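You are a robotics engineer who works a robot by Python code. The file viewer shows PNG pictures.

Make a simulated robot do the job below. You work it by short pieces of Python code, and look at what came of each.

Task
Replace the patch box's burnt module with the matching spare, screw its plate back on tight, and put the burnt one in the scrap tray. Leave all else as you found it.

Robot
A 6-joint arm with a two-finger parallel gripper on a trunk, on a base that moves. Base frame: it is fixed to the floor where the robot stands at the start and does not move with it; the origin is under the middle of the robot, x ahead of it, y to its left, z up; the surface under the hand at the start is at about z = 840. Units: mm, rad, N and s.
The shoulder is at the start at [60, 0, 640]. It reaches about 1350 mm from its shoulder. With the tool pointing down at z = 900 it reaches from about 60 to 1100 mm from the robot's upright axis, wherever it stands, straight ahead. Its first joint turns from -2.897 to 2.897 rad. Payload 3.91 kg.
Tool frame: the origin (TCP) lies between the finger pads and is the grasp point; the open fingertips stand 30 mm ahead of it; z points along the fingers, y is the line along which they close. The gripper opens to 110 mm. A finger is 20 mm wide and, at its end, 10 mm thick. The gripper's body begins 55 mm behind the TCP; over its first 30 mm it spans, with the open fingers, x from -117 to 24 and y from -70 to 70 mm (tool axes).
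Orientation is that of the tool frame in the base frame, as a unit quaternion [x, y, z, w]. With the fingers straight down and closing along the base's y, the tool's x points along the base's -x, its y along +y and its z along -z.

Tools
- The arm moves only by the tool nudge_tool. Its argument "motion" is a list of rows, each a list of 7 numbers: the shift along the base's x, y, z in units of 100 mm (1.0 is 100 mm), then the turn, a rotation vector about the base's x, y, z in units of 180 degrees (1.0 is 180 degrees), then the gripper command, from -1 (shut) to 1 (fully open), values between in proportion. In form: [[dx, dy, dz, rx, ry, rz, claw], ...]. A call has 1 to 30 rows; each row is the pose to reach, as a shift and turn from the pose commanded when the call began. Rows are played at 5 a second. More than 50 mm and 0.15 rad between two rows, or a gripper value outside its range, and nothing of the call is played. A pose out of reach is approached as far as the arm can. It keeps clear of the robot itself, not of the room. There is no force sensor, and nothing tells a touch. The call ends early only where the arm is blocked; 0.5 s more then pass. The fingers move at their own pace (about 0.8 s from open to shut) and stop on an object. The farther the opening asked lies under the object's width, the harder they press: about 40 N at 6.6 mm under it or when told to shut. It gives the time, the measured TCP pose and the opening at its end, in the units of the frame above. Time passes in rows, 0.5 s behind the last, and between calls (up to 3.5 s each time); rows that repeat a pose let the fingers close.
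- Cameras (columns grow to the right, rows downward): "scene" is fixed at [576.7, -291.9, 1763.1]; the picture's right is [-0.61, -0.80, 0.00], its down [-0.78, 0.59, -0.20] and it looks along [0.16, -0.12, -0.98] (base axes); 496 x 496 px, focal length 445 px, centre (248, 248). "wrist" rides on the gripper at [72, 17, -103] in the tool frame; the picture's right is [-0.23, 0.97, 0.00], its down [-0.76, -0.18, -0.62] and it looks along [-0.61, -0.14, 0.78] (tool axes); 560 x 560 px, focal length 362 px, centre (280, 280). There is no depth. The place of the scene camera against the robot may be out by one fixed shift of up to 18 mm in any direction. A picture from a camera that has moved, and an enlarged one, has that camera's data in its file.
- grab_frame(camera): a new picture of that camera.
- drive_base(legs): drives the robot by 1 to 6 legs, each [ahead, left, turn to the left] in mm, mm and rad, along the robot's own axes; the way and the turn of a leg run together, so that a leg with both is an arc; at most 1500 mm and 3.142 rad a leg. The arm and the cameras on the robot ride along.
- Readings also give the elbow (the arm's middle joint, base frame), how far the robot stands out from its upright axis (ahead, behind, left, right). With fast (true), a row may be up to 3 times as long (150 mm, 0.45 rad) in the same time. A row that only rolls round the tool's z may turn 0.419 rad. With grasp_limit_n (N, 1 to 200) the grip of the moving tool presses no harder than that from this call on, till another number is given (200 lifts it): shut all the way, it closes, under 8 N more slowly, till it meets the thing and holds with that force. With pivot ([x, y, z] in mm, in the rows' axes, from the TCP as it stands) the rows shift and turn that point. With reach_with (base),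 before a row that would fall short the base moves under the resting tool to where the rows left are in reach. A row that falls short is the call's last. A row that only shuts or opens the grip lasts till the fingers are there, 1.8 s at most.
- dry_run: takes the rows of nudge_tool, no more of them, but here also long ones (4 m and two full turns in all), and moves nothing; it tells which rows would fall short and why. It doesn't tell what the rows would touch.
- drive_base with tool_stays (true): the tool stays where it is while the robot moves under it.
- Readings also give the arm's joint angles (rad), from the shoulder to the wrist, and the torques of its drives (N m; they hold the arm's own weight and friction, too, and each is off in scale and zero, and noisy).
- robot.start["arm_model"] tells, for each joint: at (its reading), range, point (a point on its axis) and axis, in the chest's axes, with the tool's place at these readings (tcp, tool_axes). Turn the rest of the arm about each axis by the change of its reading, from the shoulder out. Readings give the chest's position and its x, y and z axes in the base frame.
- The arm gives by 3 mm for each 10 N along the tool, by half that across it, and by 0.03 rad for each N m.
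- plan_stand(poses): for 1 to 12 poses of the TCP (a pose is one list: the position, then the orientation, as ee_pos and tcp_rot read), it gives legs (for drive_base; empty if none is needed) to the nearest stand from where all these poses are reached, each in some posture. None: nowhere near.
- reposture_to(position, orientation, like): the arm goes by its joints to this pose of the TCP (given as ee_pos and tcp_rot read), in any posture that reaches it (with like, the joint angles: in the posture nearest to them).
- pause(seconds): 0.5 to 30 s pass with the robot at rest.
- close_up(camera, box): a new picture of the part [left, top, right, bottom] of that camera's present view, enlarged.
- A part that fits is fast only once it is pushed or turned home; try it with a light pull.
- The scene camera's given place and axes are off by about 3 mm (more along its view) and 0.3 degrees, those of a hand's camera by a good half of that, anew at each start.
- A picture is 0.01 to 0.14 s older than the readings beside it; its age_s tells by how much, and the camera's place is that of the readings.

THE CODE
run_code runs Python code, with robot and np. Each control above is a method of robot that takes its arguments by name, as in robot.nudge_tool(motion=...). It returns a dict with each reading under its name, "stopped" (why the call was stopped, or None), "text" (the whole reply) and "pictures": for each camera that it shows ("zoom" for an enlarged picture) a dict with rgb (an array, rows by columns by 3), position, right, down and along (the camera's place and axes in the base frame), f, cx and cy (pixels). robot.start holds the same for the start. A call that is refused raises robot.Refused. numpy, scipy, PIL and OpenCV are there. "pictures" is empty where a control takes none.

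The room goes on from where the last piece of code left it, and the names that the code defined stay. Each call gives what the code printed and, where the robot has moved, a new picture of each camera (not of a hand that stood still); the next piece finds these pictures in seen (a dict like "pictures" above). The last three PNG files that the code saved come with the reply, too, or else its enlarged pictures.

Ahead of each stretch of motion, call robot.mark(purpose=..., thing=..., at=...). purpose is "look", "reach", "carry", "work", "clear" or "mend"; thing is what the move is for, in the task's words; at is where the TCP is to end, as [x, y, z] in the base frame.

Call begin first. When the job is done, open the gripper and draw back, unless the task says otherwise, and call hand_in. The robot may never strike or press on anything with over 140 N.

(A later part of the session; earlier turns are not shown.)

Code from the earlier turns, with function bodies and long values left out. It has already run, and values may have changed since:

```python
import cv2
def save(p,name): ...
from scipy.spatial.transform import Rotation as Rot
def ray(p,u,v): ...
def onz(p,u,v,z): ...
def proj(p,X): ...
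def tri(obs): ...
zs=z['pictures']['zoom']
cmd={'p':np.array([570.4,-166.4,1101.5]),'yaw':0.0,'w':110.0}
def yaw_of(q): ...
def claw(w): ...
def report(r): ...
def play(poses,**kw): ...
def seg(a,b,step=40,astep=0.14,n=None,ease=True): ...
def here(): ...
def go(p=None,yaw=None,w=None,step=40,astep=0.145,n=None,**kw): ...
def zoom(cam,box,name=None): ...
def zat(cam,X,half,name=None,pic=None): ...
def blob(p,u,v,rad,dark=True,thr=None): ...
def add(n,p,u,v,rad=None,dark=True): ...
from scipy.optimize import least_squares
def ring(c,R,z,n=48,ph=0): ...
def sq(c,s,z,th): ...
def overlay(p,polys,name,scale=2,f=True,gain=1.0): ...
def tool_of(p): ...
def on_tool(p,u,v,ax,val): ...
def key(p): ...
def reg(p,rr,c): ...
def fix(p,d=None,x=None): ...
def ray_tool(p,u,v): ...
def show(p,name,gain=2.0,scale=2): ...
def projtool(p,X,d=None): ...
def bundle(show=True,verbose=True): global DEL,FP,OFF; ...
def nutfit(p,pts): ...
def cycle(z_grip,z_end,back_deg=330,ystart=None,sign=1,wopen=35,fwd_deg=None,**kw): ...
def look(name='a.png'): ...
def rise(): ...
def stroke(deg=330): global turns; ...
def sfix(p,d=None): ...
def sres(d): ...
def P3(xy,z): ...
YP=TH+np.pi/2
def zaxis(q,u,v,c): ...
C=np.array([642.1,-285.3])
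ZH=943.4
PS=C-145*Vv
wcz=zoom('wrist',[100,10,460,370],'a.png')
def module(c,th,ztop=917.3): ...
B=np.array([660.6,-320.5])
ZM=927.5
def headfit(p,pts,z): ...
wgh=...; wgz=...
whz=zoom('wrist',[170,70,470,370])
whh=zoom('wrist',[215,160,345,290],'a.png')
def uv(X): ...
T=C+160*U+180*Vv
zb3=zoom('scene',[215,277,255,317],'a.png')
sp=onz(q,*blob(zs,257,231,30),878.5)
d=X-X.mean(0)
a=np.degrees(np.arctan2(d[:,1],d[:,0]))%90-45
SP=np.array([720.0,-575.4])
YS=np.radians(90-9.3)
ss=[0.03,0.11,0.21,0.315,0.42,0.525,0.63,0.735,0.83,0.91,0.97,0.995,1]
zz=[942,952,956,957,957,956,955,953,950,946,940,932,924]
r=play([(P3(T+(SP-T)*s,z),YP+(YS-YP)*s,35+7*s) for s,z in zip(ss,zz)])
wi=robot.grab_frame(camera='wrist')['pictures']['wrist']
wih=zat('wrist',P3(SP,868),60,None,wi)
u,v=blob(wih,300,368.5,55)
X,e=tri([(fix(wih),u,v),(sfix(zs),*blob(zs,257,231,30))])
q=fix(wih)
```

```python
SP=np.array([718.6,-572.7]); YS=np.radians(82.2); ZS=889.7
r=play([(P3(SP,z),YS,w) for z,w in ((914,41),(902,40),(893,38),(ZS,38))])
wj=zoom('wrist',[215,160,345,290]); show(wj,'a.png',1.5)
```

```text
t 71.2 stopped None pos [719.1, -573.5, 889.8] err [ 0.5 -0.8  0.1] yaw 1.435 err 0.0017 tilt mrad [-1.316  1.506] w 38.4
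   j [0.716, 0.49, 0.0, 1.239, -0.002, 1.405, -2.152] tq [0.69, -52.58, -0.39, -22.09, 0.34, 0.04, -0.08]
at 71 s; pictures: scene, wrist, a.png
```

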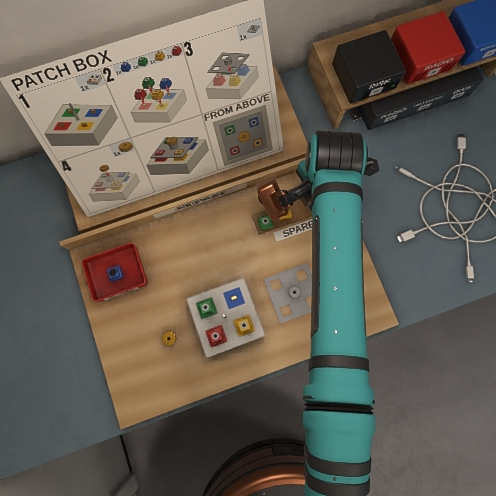

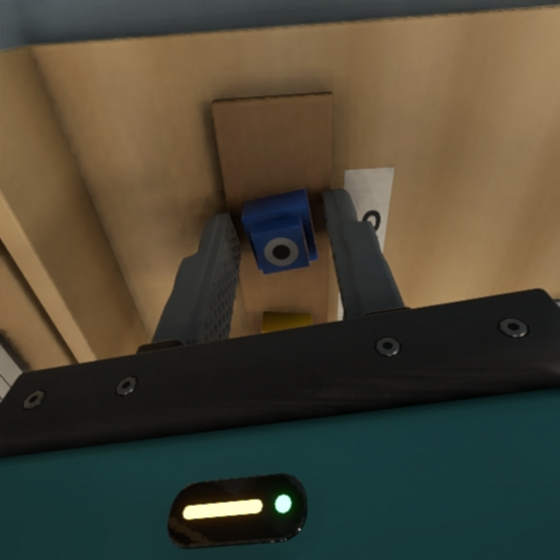

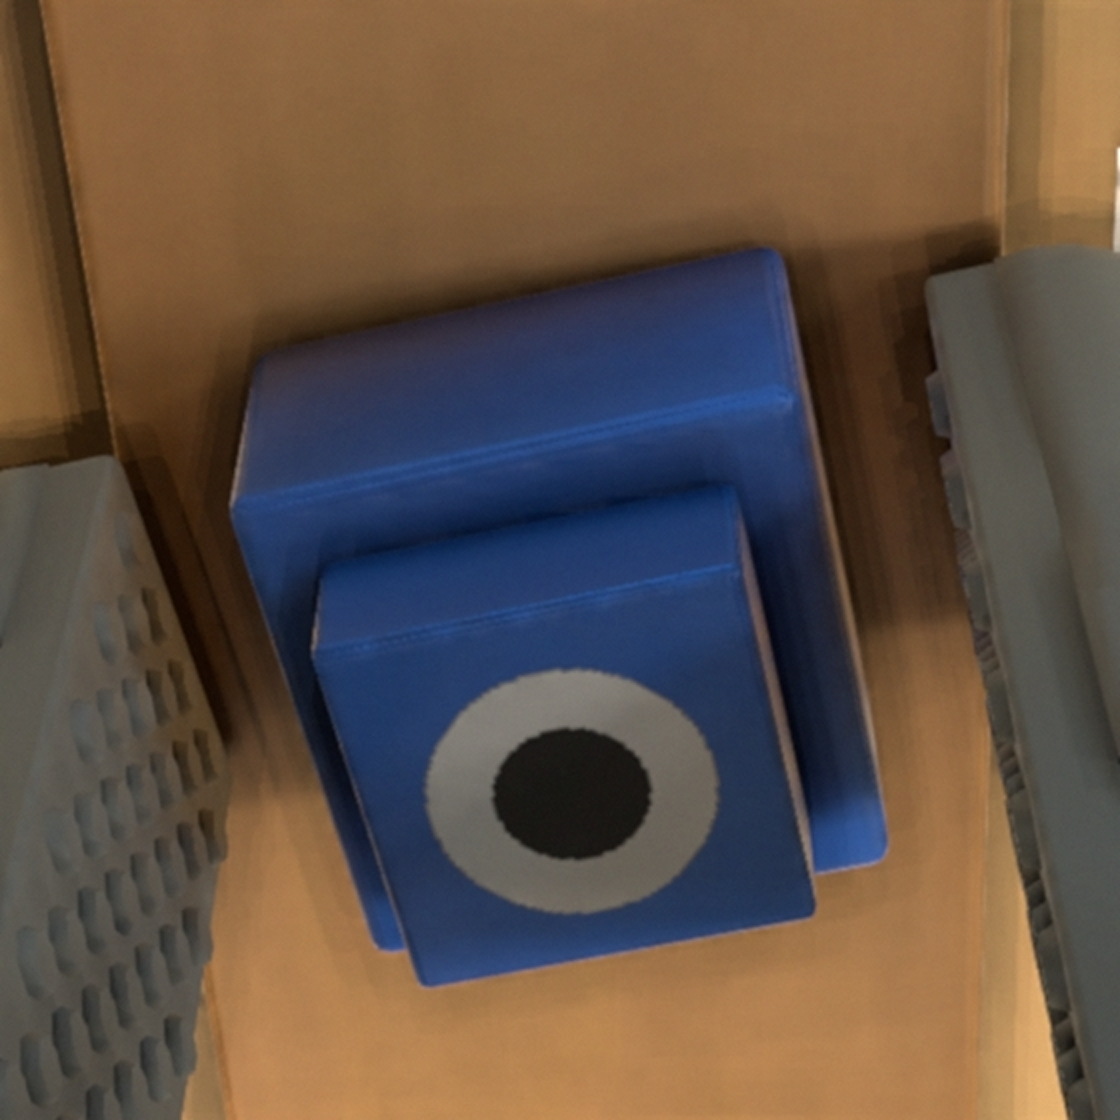

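```python
for z in (9,9.5,10,10.6): headfit(wj,np.array([(313,650),(738,566),(817,916),(421,989)])/2,z)
SP2=SP+np.array([-0.2,0.7])
r=play([(P3(SP2,ZS+0.6),YS,32),(P3(SP2,ZS+0.6),YS,0)])
robot.mark(purpose='carry',thing="matching blue spare",at=[float(B[0]),float(B[1]),ZM])
ss=[0,0.01,0.06,0.17,0.32,0.48,0.64,0.79,0.91,0.98,1,1]; zz=[897,915,936,952,961,965,966,965,961,954,946,ZM+13]
r=play([(P3(SP2+(B-SP2)*s,z),YS+(YP-YS)*s,0) for s,z in zip(ss,zz)])
wk=robot.grab_frame(camera='wrist')['pictures']['wrist']; wkz=zoom('wrist',[170,70,470,370]); rk=r
wkh=zoom('wrist',[215,160,345,290]); show(wkh,'a.png',1.5); show(whh,'b.png',1.5)
```

```text
centre [-0.628  0.42   9.   ] side 18.73610147268718 ang 0.3591000927850114 [0.695 0.123 0.376 0.242]
centre [-0.953  0.346  9.5  ] side 18.81704202922418 ang 0.35910009278501676 [0.695 0.123 0.376 0.242]
centre [-1.278  0.271 10.   ] side 18.897982585761195 ang 0.35910009278502386 [0.695 0.123 0.376 0.242]
centre [-1.669  0.182 10.6  ] side 18.995111253605607 ang 0.35910009278500965 [0.695 0.123 0.376 0.242]
t 72.3 stopped None pos [719.1, -571.9, 889.8] err [ 0.7  0.1 -0.5] yaw 1.435 err 0.0017 tilt mrad [1.506 1.316] w 25.4
   j [0.716, 0.49, 0.0, 1.239, -0.002, 1.408, -2.152] tq [1.31, -52.28, -0.36, -21.91, 0.33, 0.02, -0.13]
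t 75.1 stopped None pos [661.4, -321.2, 941.2] err [ 0.8 -0.7  0.7] yaw 1.265 err 0.0044 tilt mrad [-3.983  2.035] w 25.4
   j [0.49, 0.145, 0.0, 1.641, 0.0, 1.351, -1.759] tq [0.85, -33.81, -0.14, -22.07, 0.2, -0.01, -0.13]
at 75 s; pictures: scene, wrist, a.png, b.png
```

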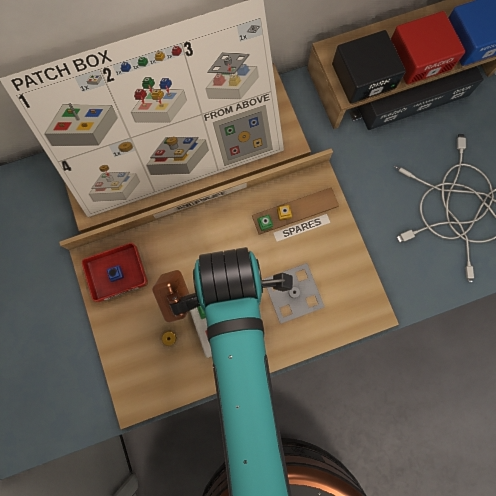

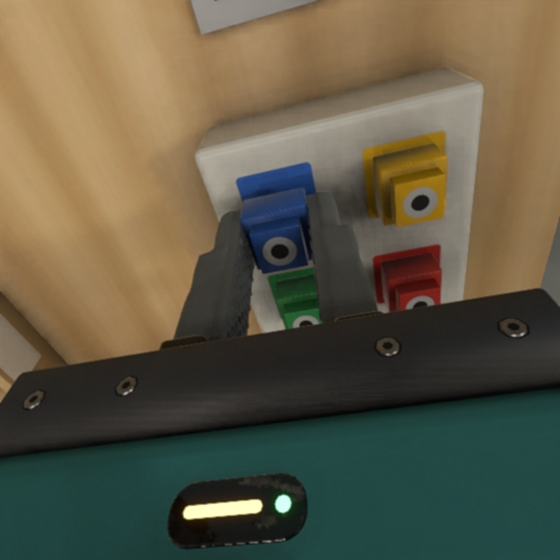

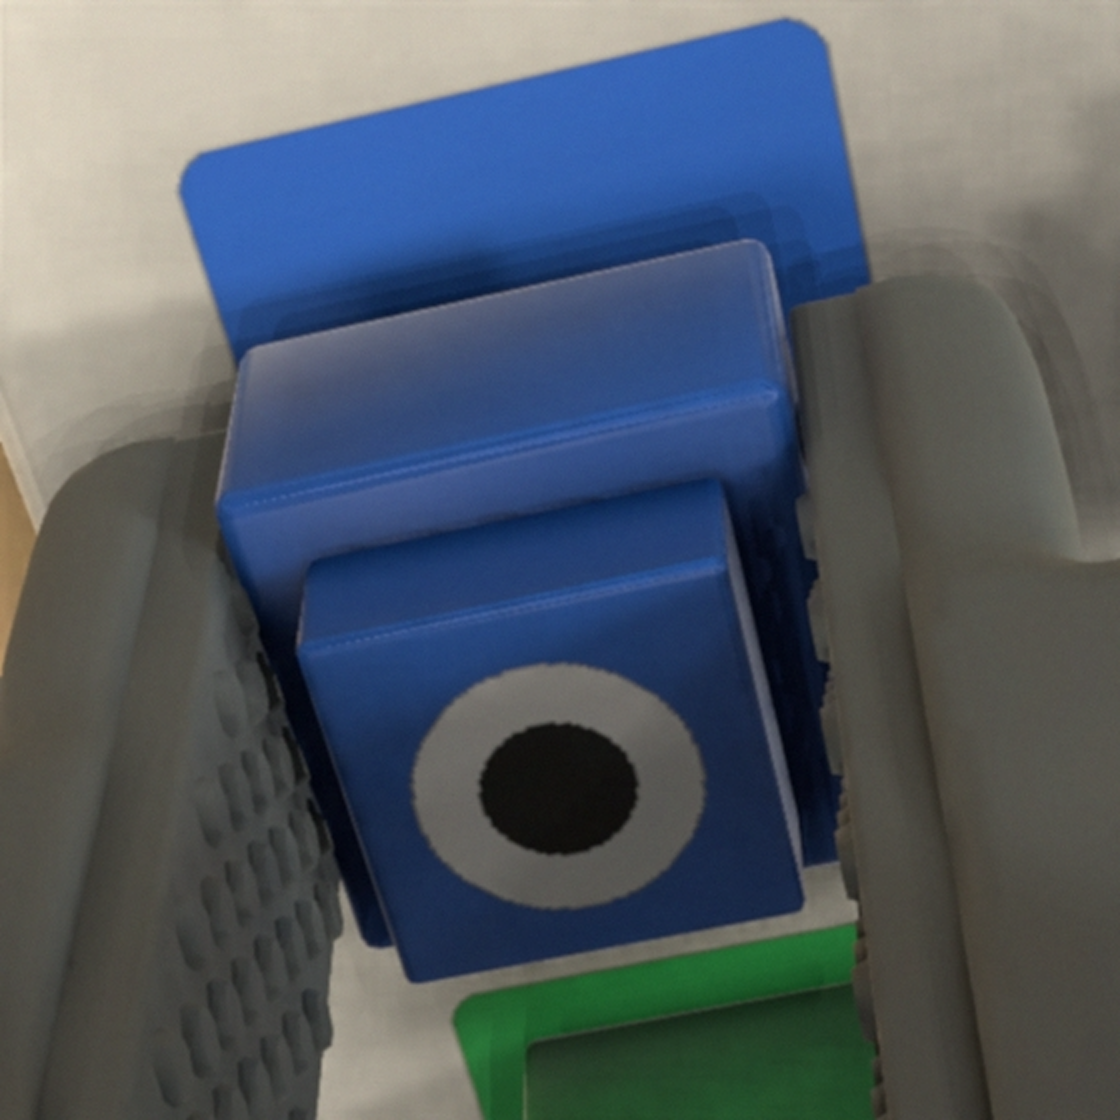

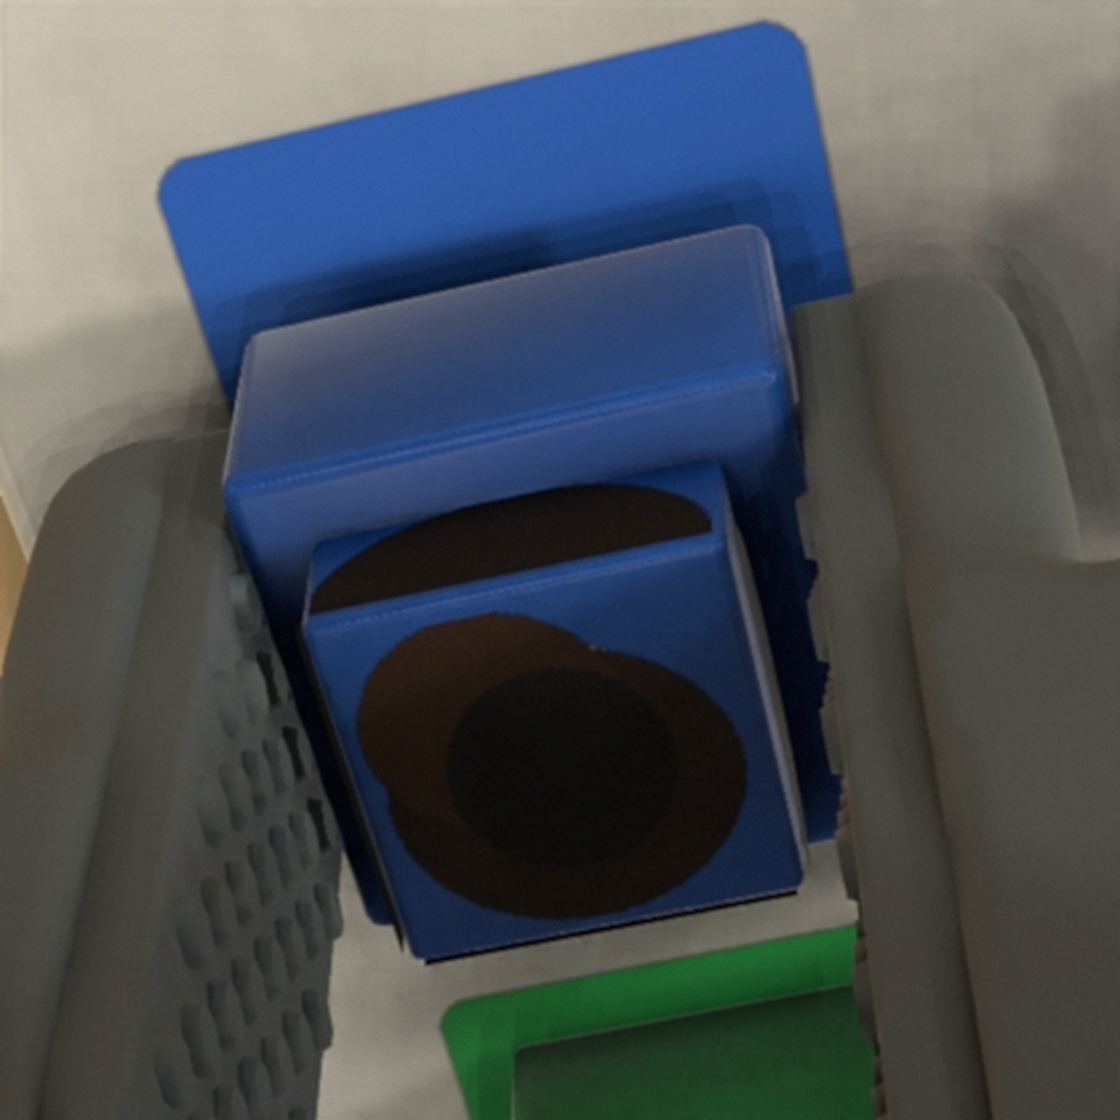

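```python
def gray(p):
    g=p['rgb'].astype(np.float32); g=np.log(g+8); return g
def track(ref,cur,uv,win=14,guess=None):
    A=gray(ref);Bm=gray(cur);out=[]
    for i,(u,v) in enumerate(uv):
        u0,v0=int(round(u)),int(round(v)); gu,gv=(u0,v0) if guess is None else np.round(guess[i]-[u,v]+[u0,v0]).astype(int)
        S=14; t=A[v0-win:v0+win+1,u0-win:u0+win+1]; im=cv2.copyMakeBorder(Bm,40,40,40,40,cv2.BORDER_REPLICATE)[gv-win-S+40:gv+win+S+41,gu-win-S+40:gu+win+S+41]
        t=cv2.resize(t,None,fx=4,fy=4,interpolation=cv2.INTER_CUBIC); im=cv2.resize(im,None,fx=4,fy=4,interpolation=cv2.INTER_CUBIC)
        m=cv2.matchTemplate(im,t,cv2.TM_CCOEFF_NORMED); _,mx,_,(x,y)=cv2.minMaxLoc(m)
        x=min(max(x,1),m.shape[1]-2);y=min(max(y,1),m.shape[0]-2)
        dx=(m[y,x-1]-m[y,x+1])/(2*(m[y,x-1]-2*m[y,x]+m[y,x+1])); dy=(m[y-1,x]-m[y+1,x])/(2*(m[y-1,x]-2*m[y,x]+m[y+1,x]))
        out.append((u+gu-u0+(x+dx)/4-S,v+gv-v0+(y+dy)/4-S,mx))
    return np.array(out)
def relpose(ref,cur,pix,zs_,tilt=0.004,name=None):
    # static points picked in ref (pixels, heights) -> tool pose of cur in the frame of ref's pose
    qr=fix(ref); X=np.array([onz(qr,u,v,z) for (u,v),z in zip(pix,zs_)])
    tr=track(ref,cur,np.array(pix,float),guess=proj(fix(cur),X))
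    f=lambda x:np.r_[((proj(fix(cur,x=x),X)-tr[:,:2])/0.25).ravel(),x[3:]/tilt]
    s=least_squares(f,np.zeros(6),x_scale=[1,1,1,.003,.003,.003],loss='soft_l1'); qc=fix(cur,x=s.x)
    print('match',tr[:,2].round(2),'res px',np.abs(s.fun[:-3]*0.25).reshape(-1,2).max(1).round(2))
    print('dt',qc['t']-qr['t'],'drot mrad',Rot.from_matrix(qc['Rt']@qr['Rt'].T).as_rotvec()*1000)
    return qr,qc
show(whz,'a.png',1.3)
```

```text
at 75 s; pictures: a.png
```

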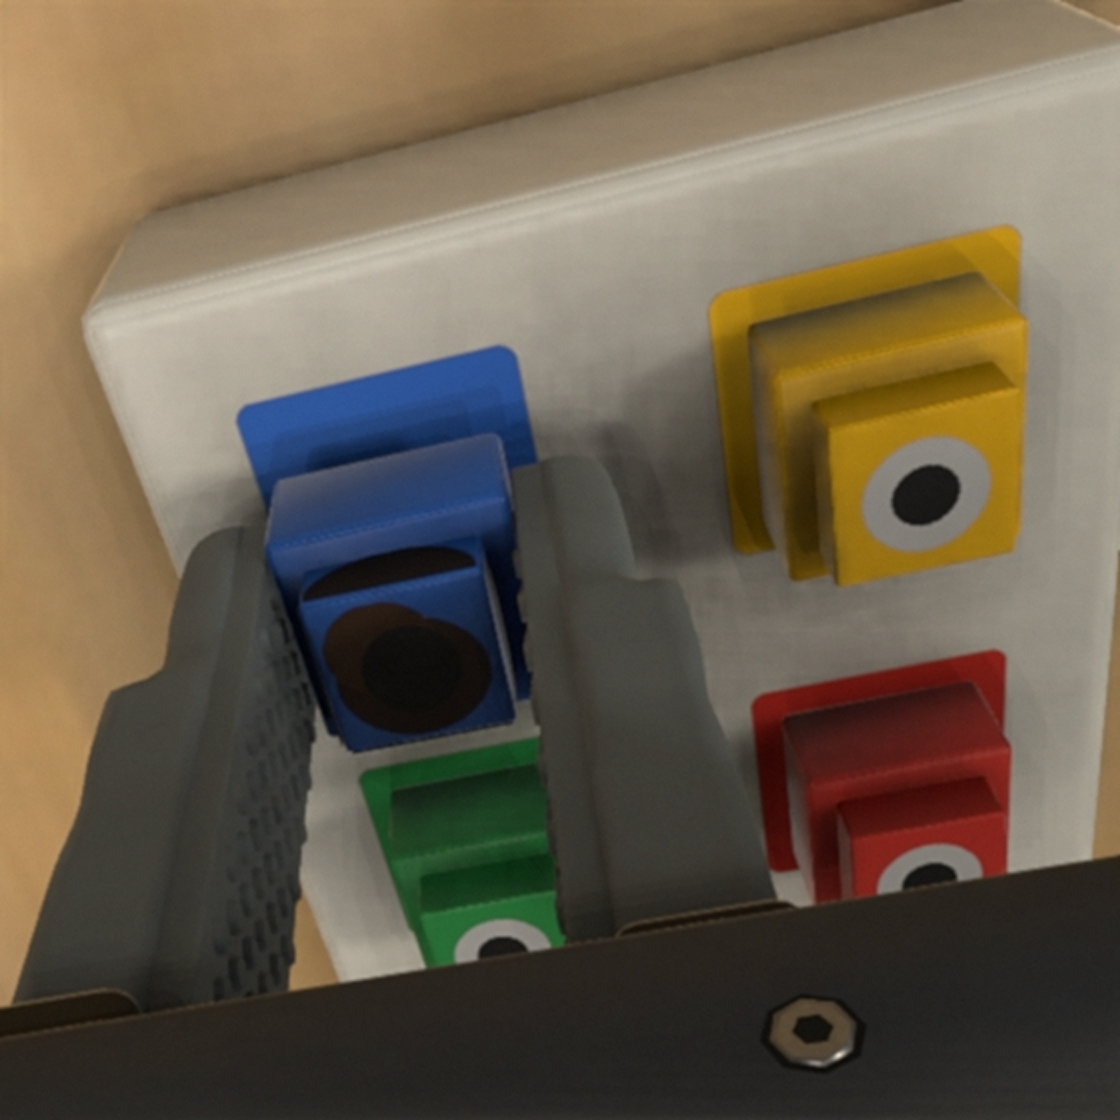

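```python
pix=np.array([(240,412),(510,349),(712,298),(1016,229),(740,552),(926,494),(754,697),(1002,653),(362,774),(86,320)])/2; zz=[893.3]*5+[917.3]+[893.3]*4
qr,qk=relpose(whz,wkz,pix,zz); _,qg=relpose(whz,wgz,pix,zz)
mp=np.array([(252,336),(757,231),(226,488),(772,374),(316,543),(719,463),(303,622),(724,541),(372,918)])/2; mz=[34.6,34.6,18.6,18.6,18.6,18.6,10.6,10.6,18.6]
Xt=np.array([on_tool(whh,u,v,2,z) for (u,v),z in zip(mp,mz)]); print(Xt)
tr=track(whh,wkh,mp,win=12,guess=mp+[-2,9])
f=lambda x:(projtool(wkh,Rot.from_rotvec([0,x[3],0]).apply(Xt-[0,0,22])+[0,0,22]+x[:3])-tr[:,:2]).ravel()
s=least_squares(f,np.zeros(4),loss='soft_l1'); print(tr[:,2].round(2),s.x,s.fun.round(1))
s3=least_squares(lambda x:f(np.r_[x,0]),np.zeros(3),loss='soft_l1'); print(s3.x,s3.fun.round(1))
seat=qg['t']+qg['Rt']@np.array([0,0,34.6]); now=qk['t']+qk['Rt']@(np.array([0,0,34.6])+s3.x); print('bottom: seat-now',seat-now)
```

```text
match [1.   1.   1.   1.   1.   0.99 1.   1.   0.83 1.  ] res px [0.05 0.13 0.02 0.01 0.26 0.13 0.05 0.11 3.49 0.08]
dt [ 0.889 -0.456  0.391] drot mrad [-0.247  0.418  5.897]
match [0.99 1.   1.   1.   0.99 0.96 1.   1.   0.87 1.  ] res px [0.13 0.09 0.27 0.07 0.71 0.14 0.1  0.15 0.05 0.39]
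dt [  0.488  -0.789 -11.749] drot mrad [-0.816  1.411  3.849]
[[ 12.153 -12.63   34.6  ]
 [ 11.826  12.508  34.6  ]
 [ 12.409 -12.483  18.6  ]
 [ 12.276  12.451  18.6  ]
 [  8.788  -9.32   18.6  ]
 [  8.553   9.328  18.6  ]
 [  9.391  -9.225  10.6  ]
 [  9.104   9.327  10.6  ]
 [-12.152 -12.447  18.6  ]]
[0.79 0.99 0.99 0.82 0.96 0.98 0.89 0.86 0.97] [ 0.308  0.003 -2.211 -0.001] [-3.5  1.6 -0.3 -0.4  0.3 -0.1 -0.5  0.4  0.1 -0.  -0.2 -0.8 -0.   0.9  1.1 -1.3  1.   0.1]
[ 0.317  0.004 -2.214] [-3.5  1.4 -0.3 -0.6  0.2 -0.  -0.5  0.5  0.1  0.  -0.1 -0.7 -0.   1.   1.1 -1.2  1.  -0. ]
bottom: seat-now [ -0.338  -0.056 -14.352]
at 75 s; pictures: none, as the robot has not moved
```

```python
B2=B+np.array([-0.25,0.0])
robot.mark(purpose='work',thing="matching blue spare",at=[float(B2[0]),float(B2[1]),925.0])
r=play([(P3(B2,z),YP-0.002,0) for z in (936,932.5,930,928,926)])
wl_=zoom('wrist',[170,70,470,370]); wlh=zoom('wrist',[215,160,345,290]); show(wlh,'a.png',1.5)
pixg=proj(fix(wgz),np.array([onz(qr,u,v,z) for (u,v),z in zip(pix,zz)]))
pixg=track(whz,wgz,pix,guess=proj(qg,np.array([onz(qr,u,v,z) for (u,v),z in zip(pix,zz)])))[:,:2]
a_,b_=relpose(wgz,wl_,pixg,zz)
print('bottom: seat-now',a_['t']+a_['Rt']@np.array([0,0,34.6])-b_['t']-b_['Rt']@(np.array([0,0,34.6])+s3.x))
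```

```text
t 76.3 stopped None pos [659.8, -319.9, 930.0] err [-0.55  0.6   4.  ] yaw 1.263 err -0.0036 tilt mrad [-2.795  0.438] w 25.4
   j [0.49, 0.148, 0.0, 1.656, 0.0, 1.332, -1.752] tq [1.54, -28.66, -0.36, -17.92, 0.2, -0.07, -0.1]
match [1.   1.   1.   1.   1.   0.99 1.   1.   1.   1.  ] res px [0.07 0.08 0.13 0.06 0.14 0.02 0.06 0.09 0.07 0.08]
dt [0.082 0.294 1.474] drot mrad [ 1.332 -1.325 -5.26 ]
bottom: seat-now [-0.018 -0.041 -3.686]
at 76 s; pictures: scene, wrist, a.png
```

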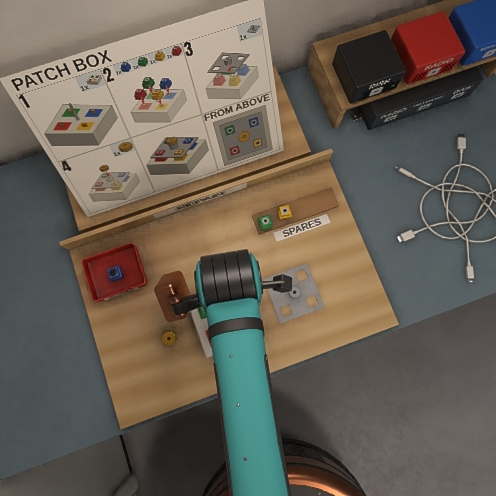

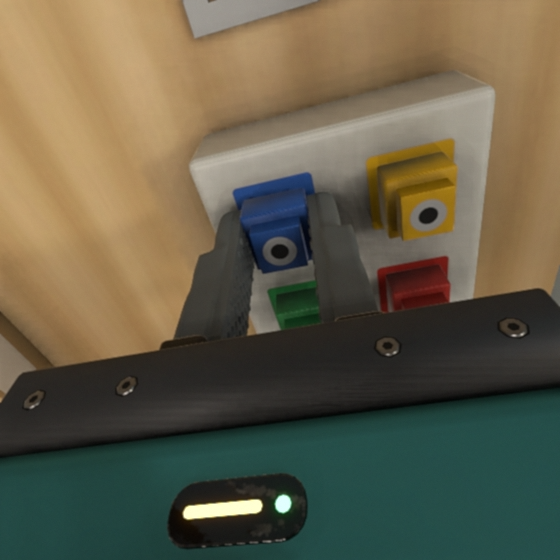

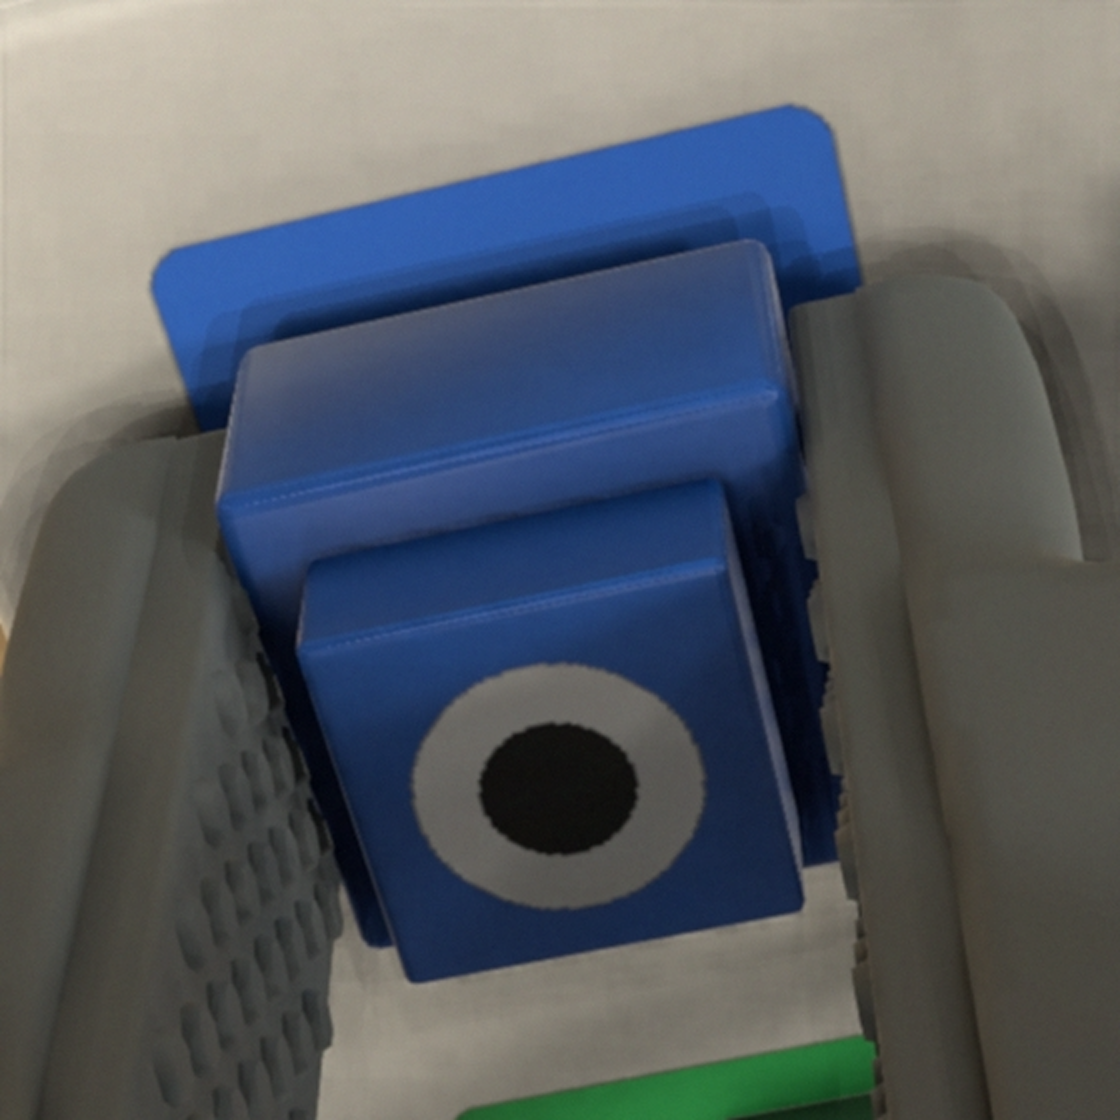

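```python
def seatcheck(name='a.png'):
    p=zoom('wrist',[170,70,470,370]); h=zoom('wrist',[215,160,345,290]); show(h,name,1.5)
    a_,b_=relpose(wgz,p,pixg,zz)
    tr=track(wkh,h,mp+[-2,9],win=12); print('in-hand shift px',np.median(tr[:,:2]-(mp+[-2,9]),axis=0))
    print('bottom: seat-now',a_['t']+a_['Rt']@np.array([0,0,34.6])-b_['t']-b_['Rt']@(np.array([0,0,34.6])+s3.x)); return p,h
r=play([(P3(B2,z),YP,0) for z in (924,922.5,921)])
_=seatcheck()
```

```text
t 77.2 stopped None pos [659.9, -320.5, 926.2] err [-0.45  0.    5.2 ] yaw 1.265 err -0.0056 tilt mrad [-1.178  1.616] w 25.4
   j [0.49, 0.15, 0.0, 1.662, 0.0, 1.325, -1.751] tq [1.42, -25.79, -0.27, -15.39, 0.04, -0.19, -0.04]
match [1.   1.   1.   1.   1.   0.99 1.   1.   1.   1.  ] res px [0.07 0.09 0.06 0.08 0.11 0.07 0.04 0.1  0.12 0.02]
dt [ 0.139  0.295 -2.465] drot mrad [ 1.258  0.322 -5.046]
in-hand shift px [-0.038 -0.05 ]
bottom: seat-now [-0.021 -0.039  0.256]
at 77 s; pictures: scene, wrist, a.png
```

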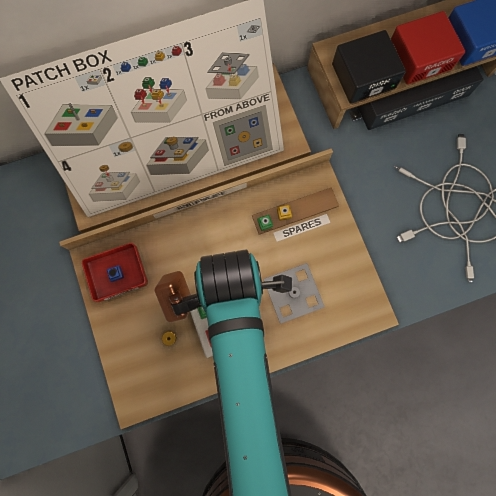

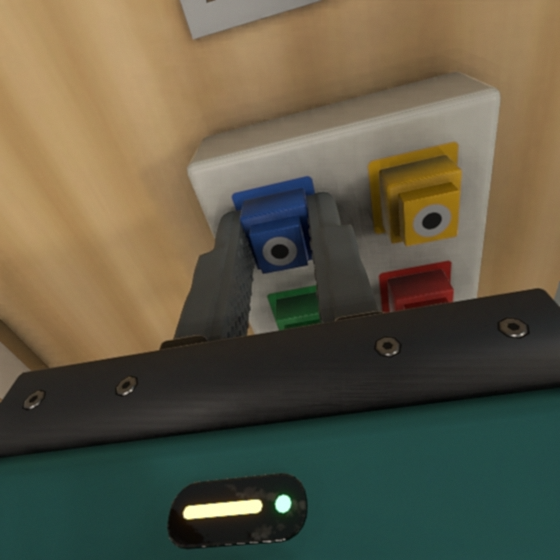

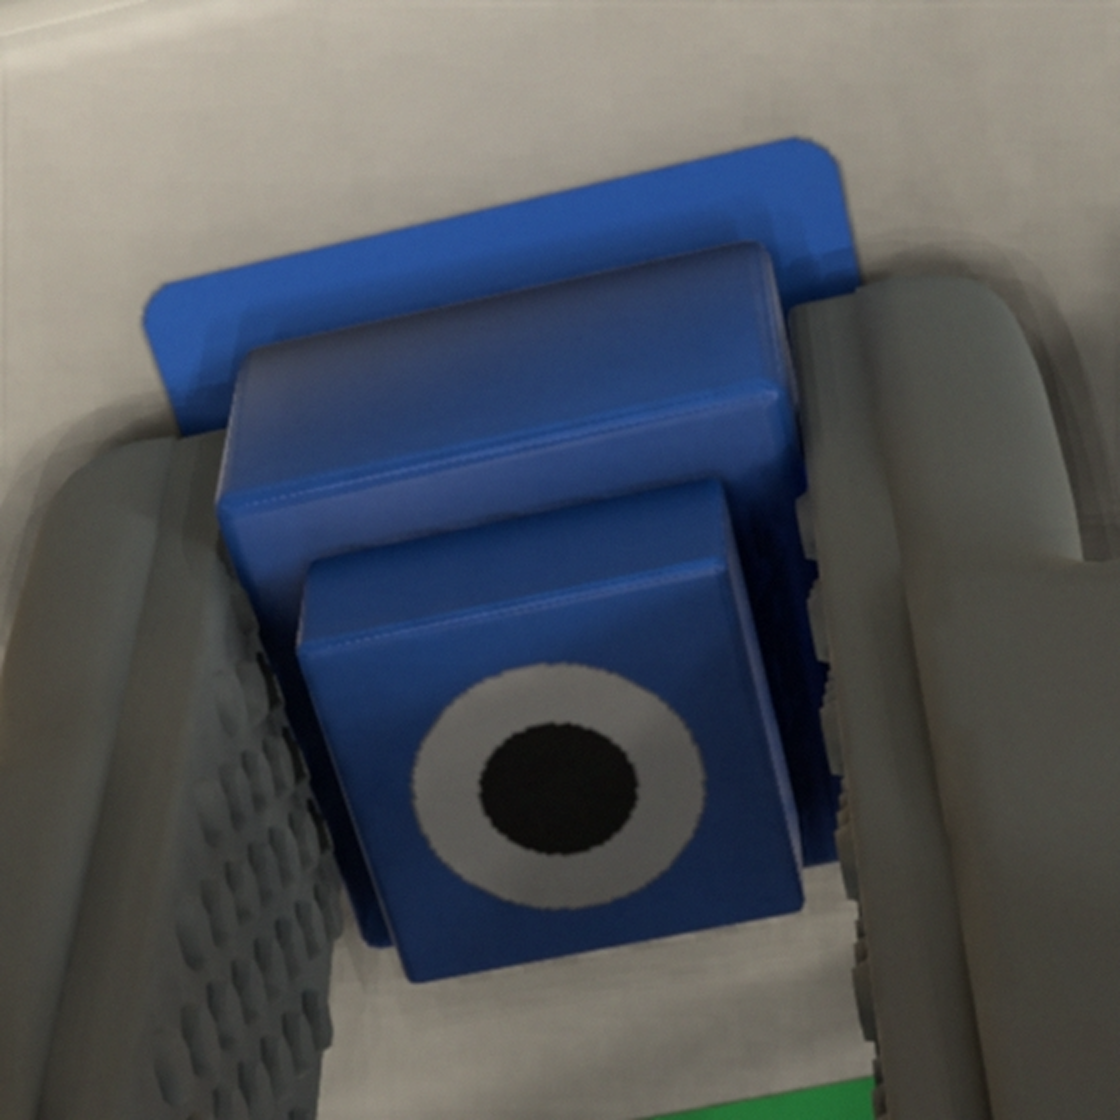

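```python
r=play([(P3(B2,924.5),YP,0),(P3(B2,927.6),YP,0)])
_=seatcheck()
```

```text
t 77.9 stopped None pos [659.9, -320.5, 926.2] err [-0.45  0.   -1.4 ] yaw 1.265 err -0.0056 tilt mrad [1.616 1.178] w 25.4
   j [0.49, 0.15, 0.0, 1.662, 0.0, 1.328, -1.751] tq [1.43, -37.03, -0.03, -24.78, 0.23, 0.21, -0.12]
match [1.   1.   1.   1.   1.   0.99 1.   1.   1.   1.  ] res px [0.08 0.03 0.05 0.08 0.05 0.06 0.02 0.06 0.12 0.05]
dt [ 0.241  0.264 -2.478] drot mrad [ 2.114  3.144 -5.004]
in-hand shift px [0.028 0.026]
bottom: seat-now [-0.032 -0.035  0.268]
at 78 s; pictures: scene, wrist, a.png
```

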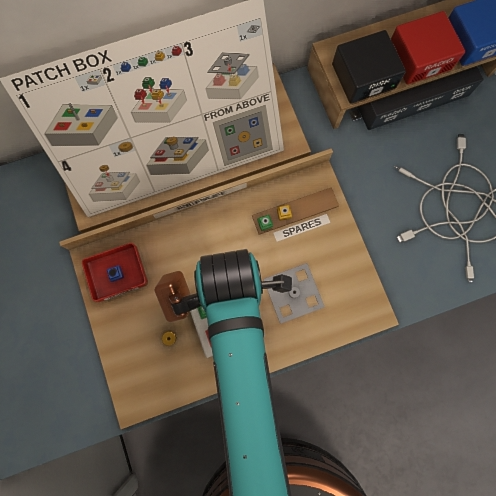

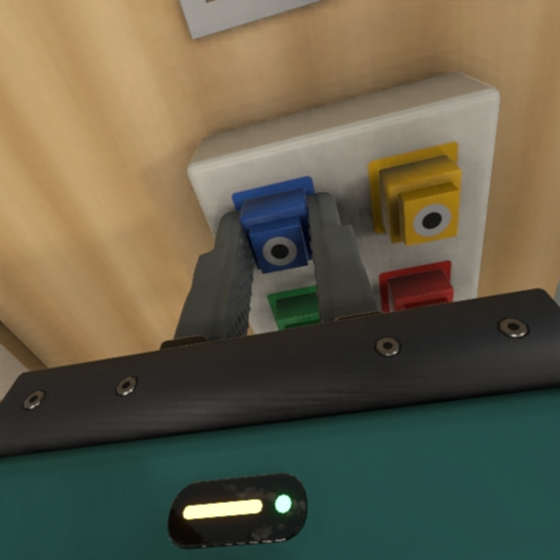

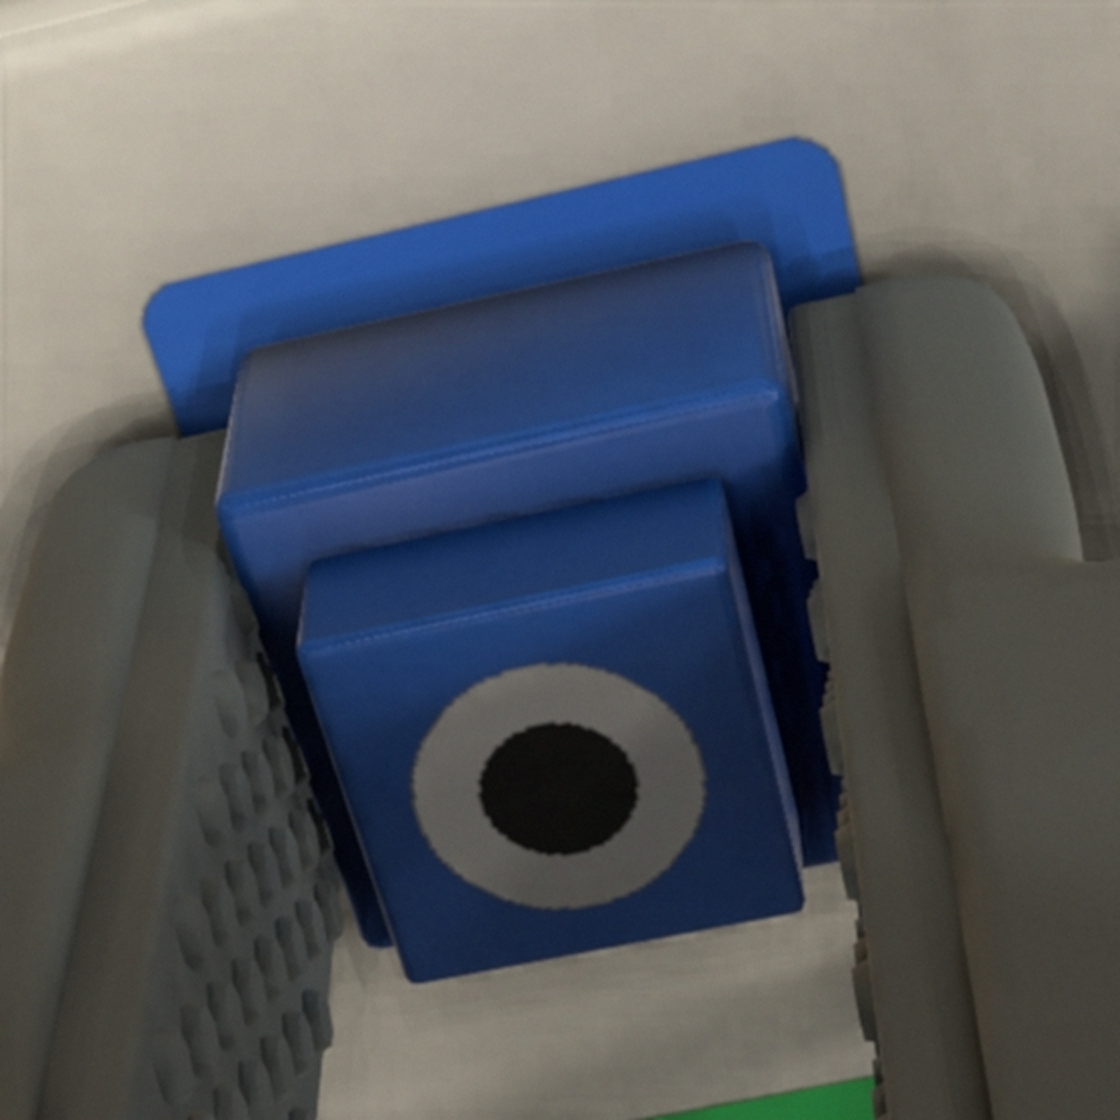

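```python
robot.mark(purpose='clear',thing="matching blue spare",at=[float(B2[0]),float(B2[1]),955.0])
r=play([(P3(B2,926),YP,0),(P3(B2,926),YP,36),(P3(B2,938),YP,36),(P3(B2,955),YP,36)])
robot.mark(purpose='reach',thing="patch box's plate",at=[float(PS[0]),float(PS[1]),886.0])
wp=[(0.08,962),(0.3,962),(0.58,954),(0.83,938),(0.97,918),(1,900),(1,890),(1,886)]
r=play([(P3(B2+(PS-B2)*s,z),YP,36) for s,z in wp])
wm=zoom('wrist',[100,10,460,370],'a.png'); wmh=zoom('wrist',[215,165,345,295],'b.png')
ppix=np.array([(39,198),(444,89),(95,229),(171,210),(317,172),(404,151),(412,236),(331,253),(197,285),(126,302),(426,356),(464,429)],float)
def platepose(p,ref=None,zt=32.4):
    ref=ref or wbz_ref
    Xt=np.array([on_tool(ref,u,v,2,zt) for u,v in ppix]); tr=track(ref,p,ppix,win=9)
    f=lambda x:np.r_[((projtool(p,Rot.from_rotvec(x[3:]).apply(Xt-[0,0,zt])+[0,0,zt]+x[:3])-tr[:,:2])/0.25).ravel(),x[3:5]/0.02]
    s=least_squares(f,np.zeros(6),loss='soft_l1',x_scale=[1,1,1,.01,.01,.01]); print('match',tr[:,2].round(2),'res',np.abs(s.fun[:-2]*.25).reshape(-1,2).max(1).round(1)); print('plate shift in tool',s.x[:3],'rot mrad',s.x[3:]*1000); return s.x
wbz_ref=wcz
x=platepose(wm)
```

```text
t 79.5 stopped None pos [661.0, -320.5, 956.7] err [0.65 0.   1.7 ] yaw 1.265 err -0.0028 tilt mrad [-1.615 -1.181] w 36.3
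   j [0.49, 0.143, 0.0, 1.616, 0.0, 1.379, -1.754] tq [1.21, -32.79, -0.2, -22.05, 0.29, 0.1, -0.06]
t 81.5 stopped None pos [597.2, -423.8, 886.0] err [-1.298 -0.211  0.   ] yaw 1.265 err -0.0028 tilt mrad [0. 0.] w 36.3
   j [0.668, 0.169, 0.0, 1.712, 0.0, 1.257, -1.934] tq [1.11, -34.68, -0.15, -21.94, 0.27, 0.04, -0.11]
match [0.92 0.49 0.91 0.92 0.96 0.75 0.75 0.95 0.96 0.93 0.12 0.5 ] res [ 0.2  0.2  0.2  0.9  0.7  5.1  0.7  0.5  0.5  0.2  8.6 16.8]
plate shift in tool [-0.925 -1.512  1.014] rot mrad [3.327 5.581 2.314]
at 81 s; pictures: scene, wrist, a.png, b.png
```

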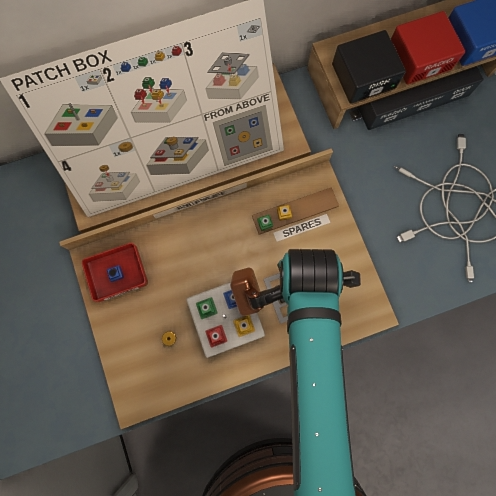

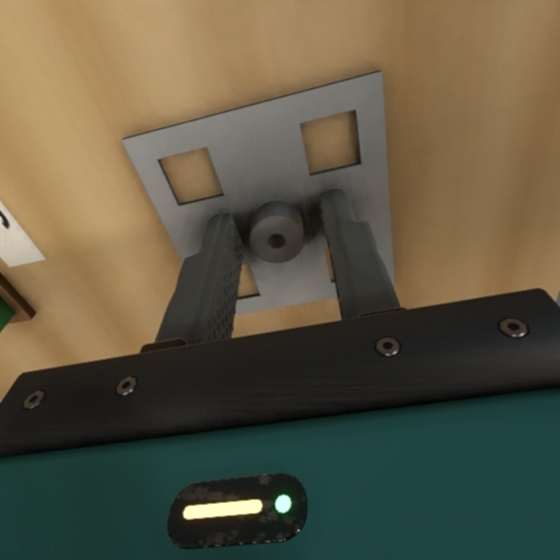

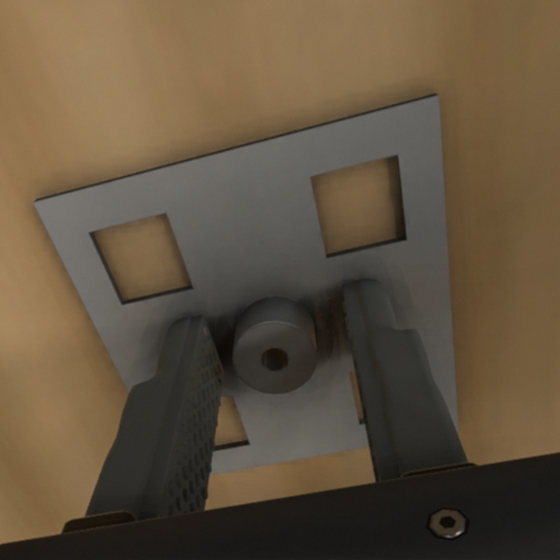

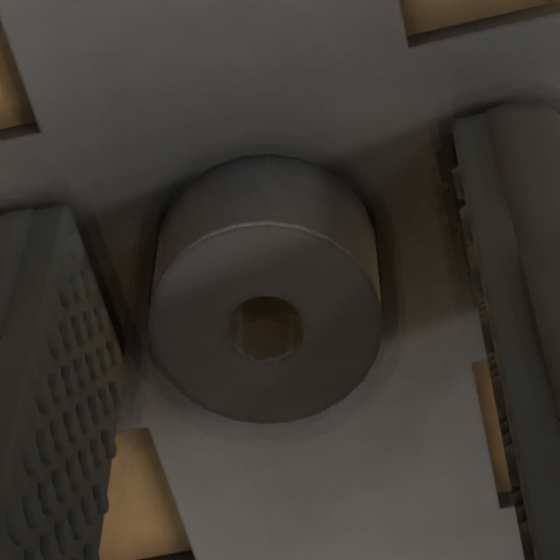

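```python
PS2=PS+np.array([1.6,0.4])
r=play([(P3(PS2,885.2),YP,30),(P3(PS2,885.2),YP,0)])
robot.mark(purpose='carry',thing="patch box's plate",at=[float(C[0]),float(C[1]),ZH])
wp=[(1,893),(0.995,912),(0.93,940),(0.79,966),(0.58,983),(0.36,989),(0.17,990),(0.05,988),(0,984),(0,981)]
r=play([(P3(C+(PS2-C)*s,z),YP,0) for s,z in wp])
wn=robot.grab_frame(camera='wrist')['pictures']['wrist']; wnz=zoom('wrist',[100,10,460,370]); wnh=zoom('wrist',[215,165,345,295],'b.png'); show(wnz,'a.png',1.2); show(wcz,'c.png',1.2)
xp=platepose(wnz)
```

```text
t 82.1 stopped None pos [599.8, -423.8, 884.9] err [-0.298 -0.611 -0.3  ] yaw 1.265 err -0.0028 tilt mrad [0. 0.] w 20.7
   j [0.667, 0.171, 0.0, 1.709, 0.0, 1.257, -1.93] tq [1.03, -34.11, 0.03, -20.97, 0.43, -0.01, -0.13]
t 84.5 stopped None pos [642.6, -286.3, 981.6] err [ 0.5 -1.   0.6] yaw 1.265 err -0.0028 tilt mrad [0. 0.] w 20.7
   j [0.457, 0.086, 0.0, 1.635, 0.0, 1.417, -1.721] tq [1.38, -30.16, -0.24, -22.31, 0.41, 0.02, -0.13]
match [0.99 0.92 0.97 1.   0.97 0.95 0.99 0.98 0.99 0.98 0.88 0.99] res [0.1 0.6 0.3 0.1 0.2 0.2 0.3 0.  0.1 0.  0.3 0.3]
plate shift in tool [-0.625  0.088  0.065] rot mrad [-2.696  5.612  2.547]
at 84 s; pictures: scene, wrist, b.png, a.png, c.png
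```

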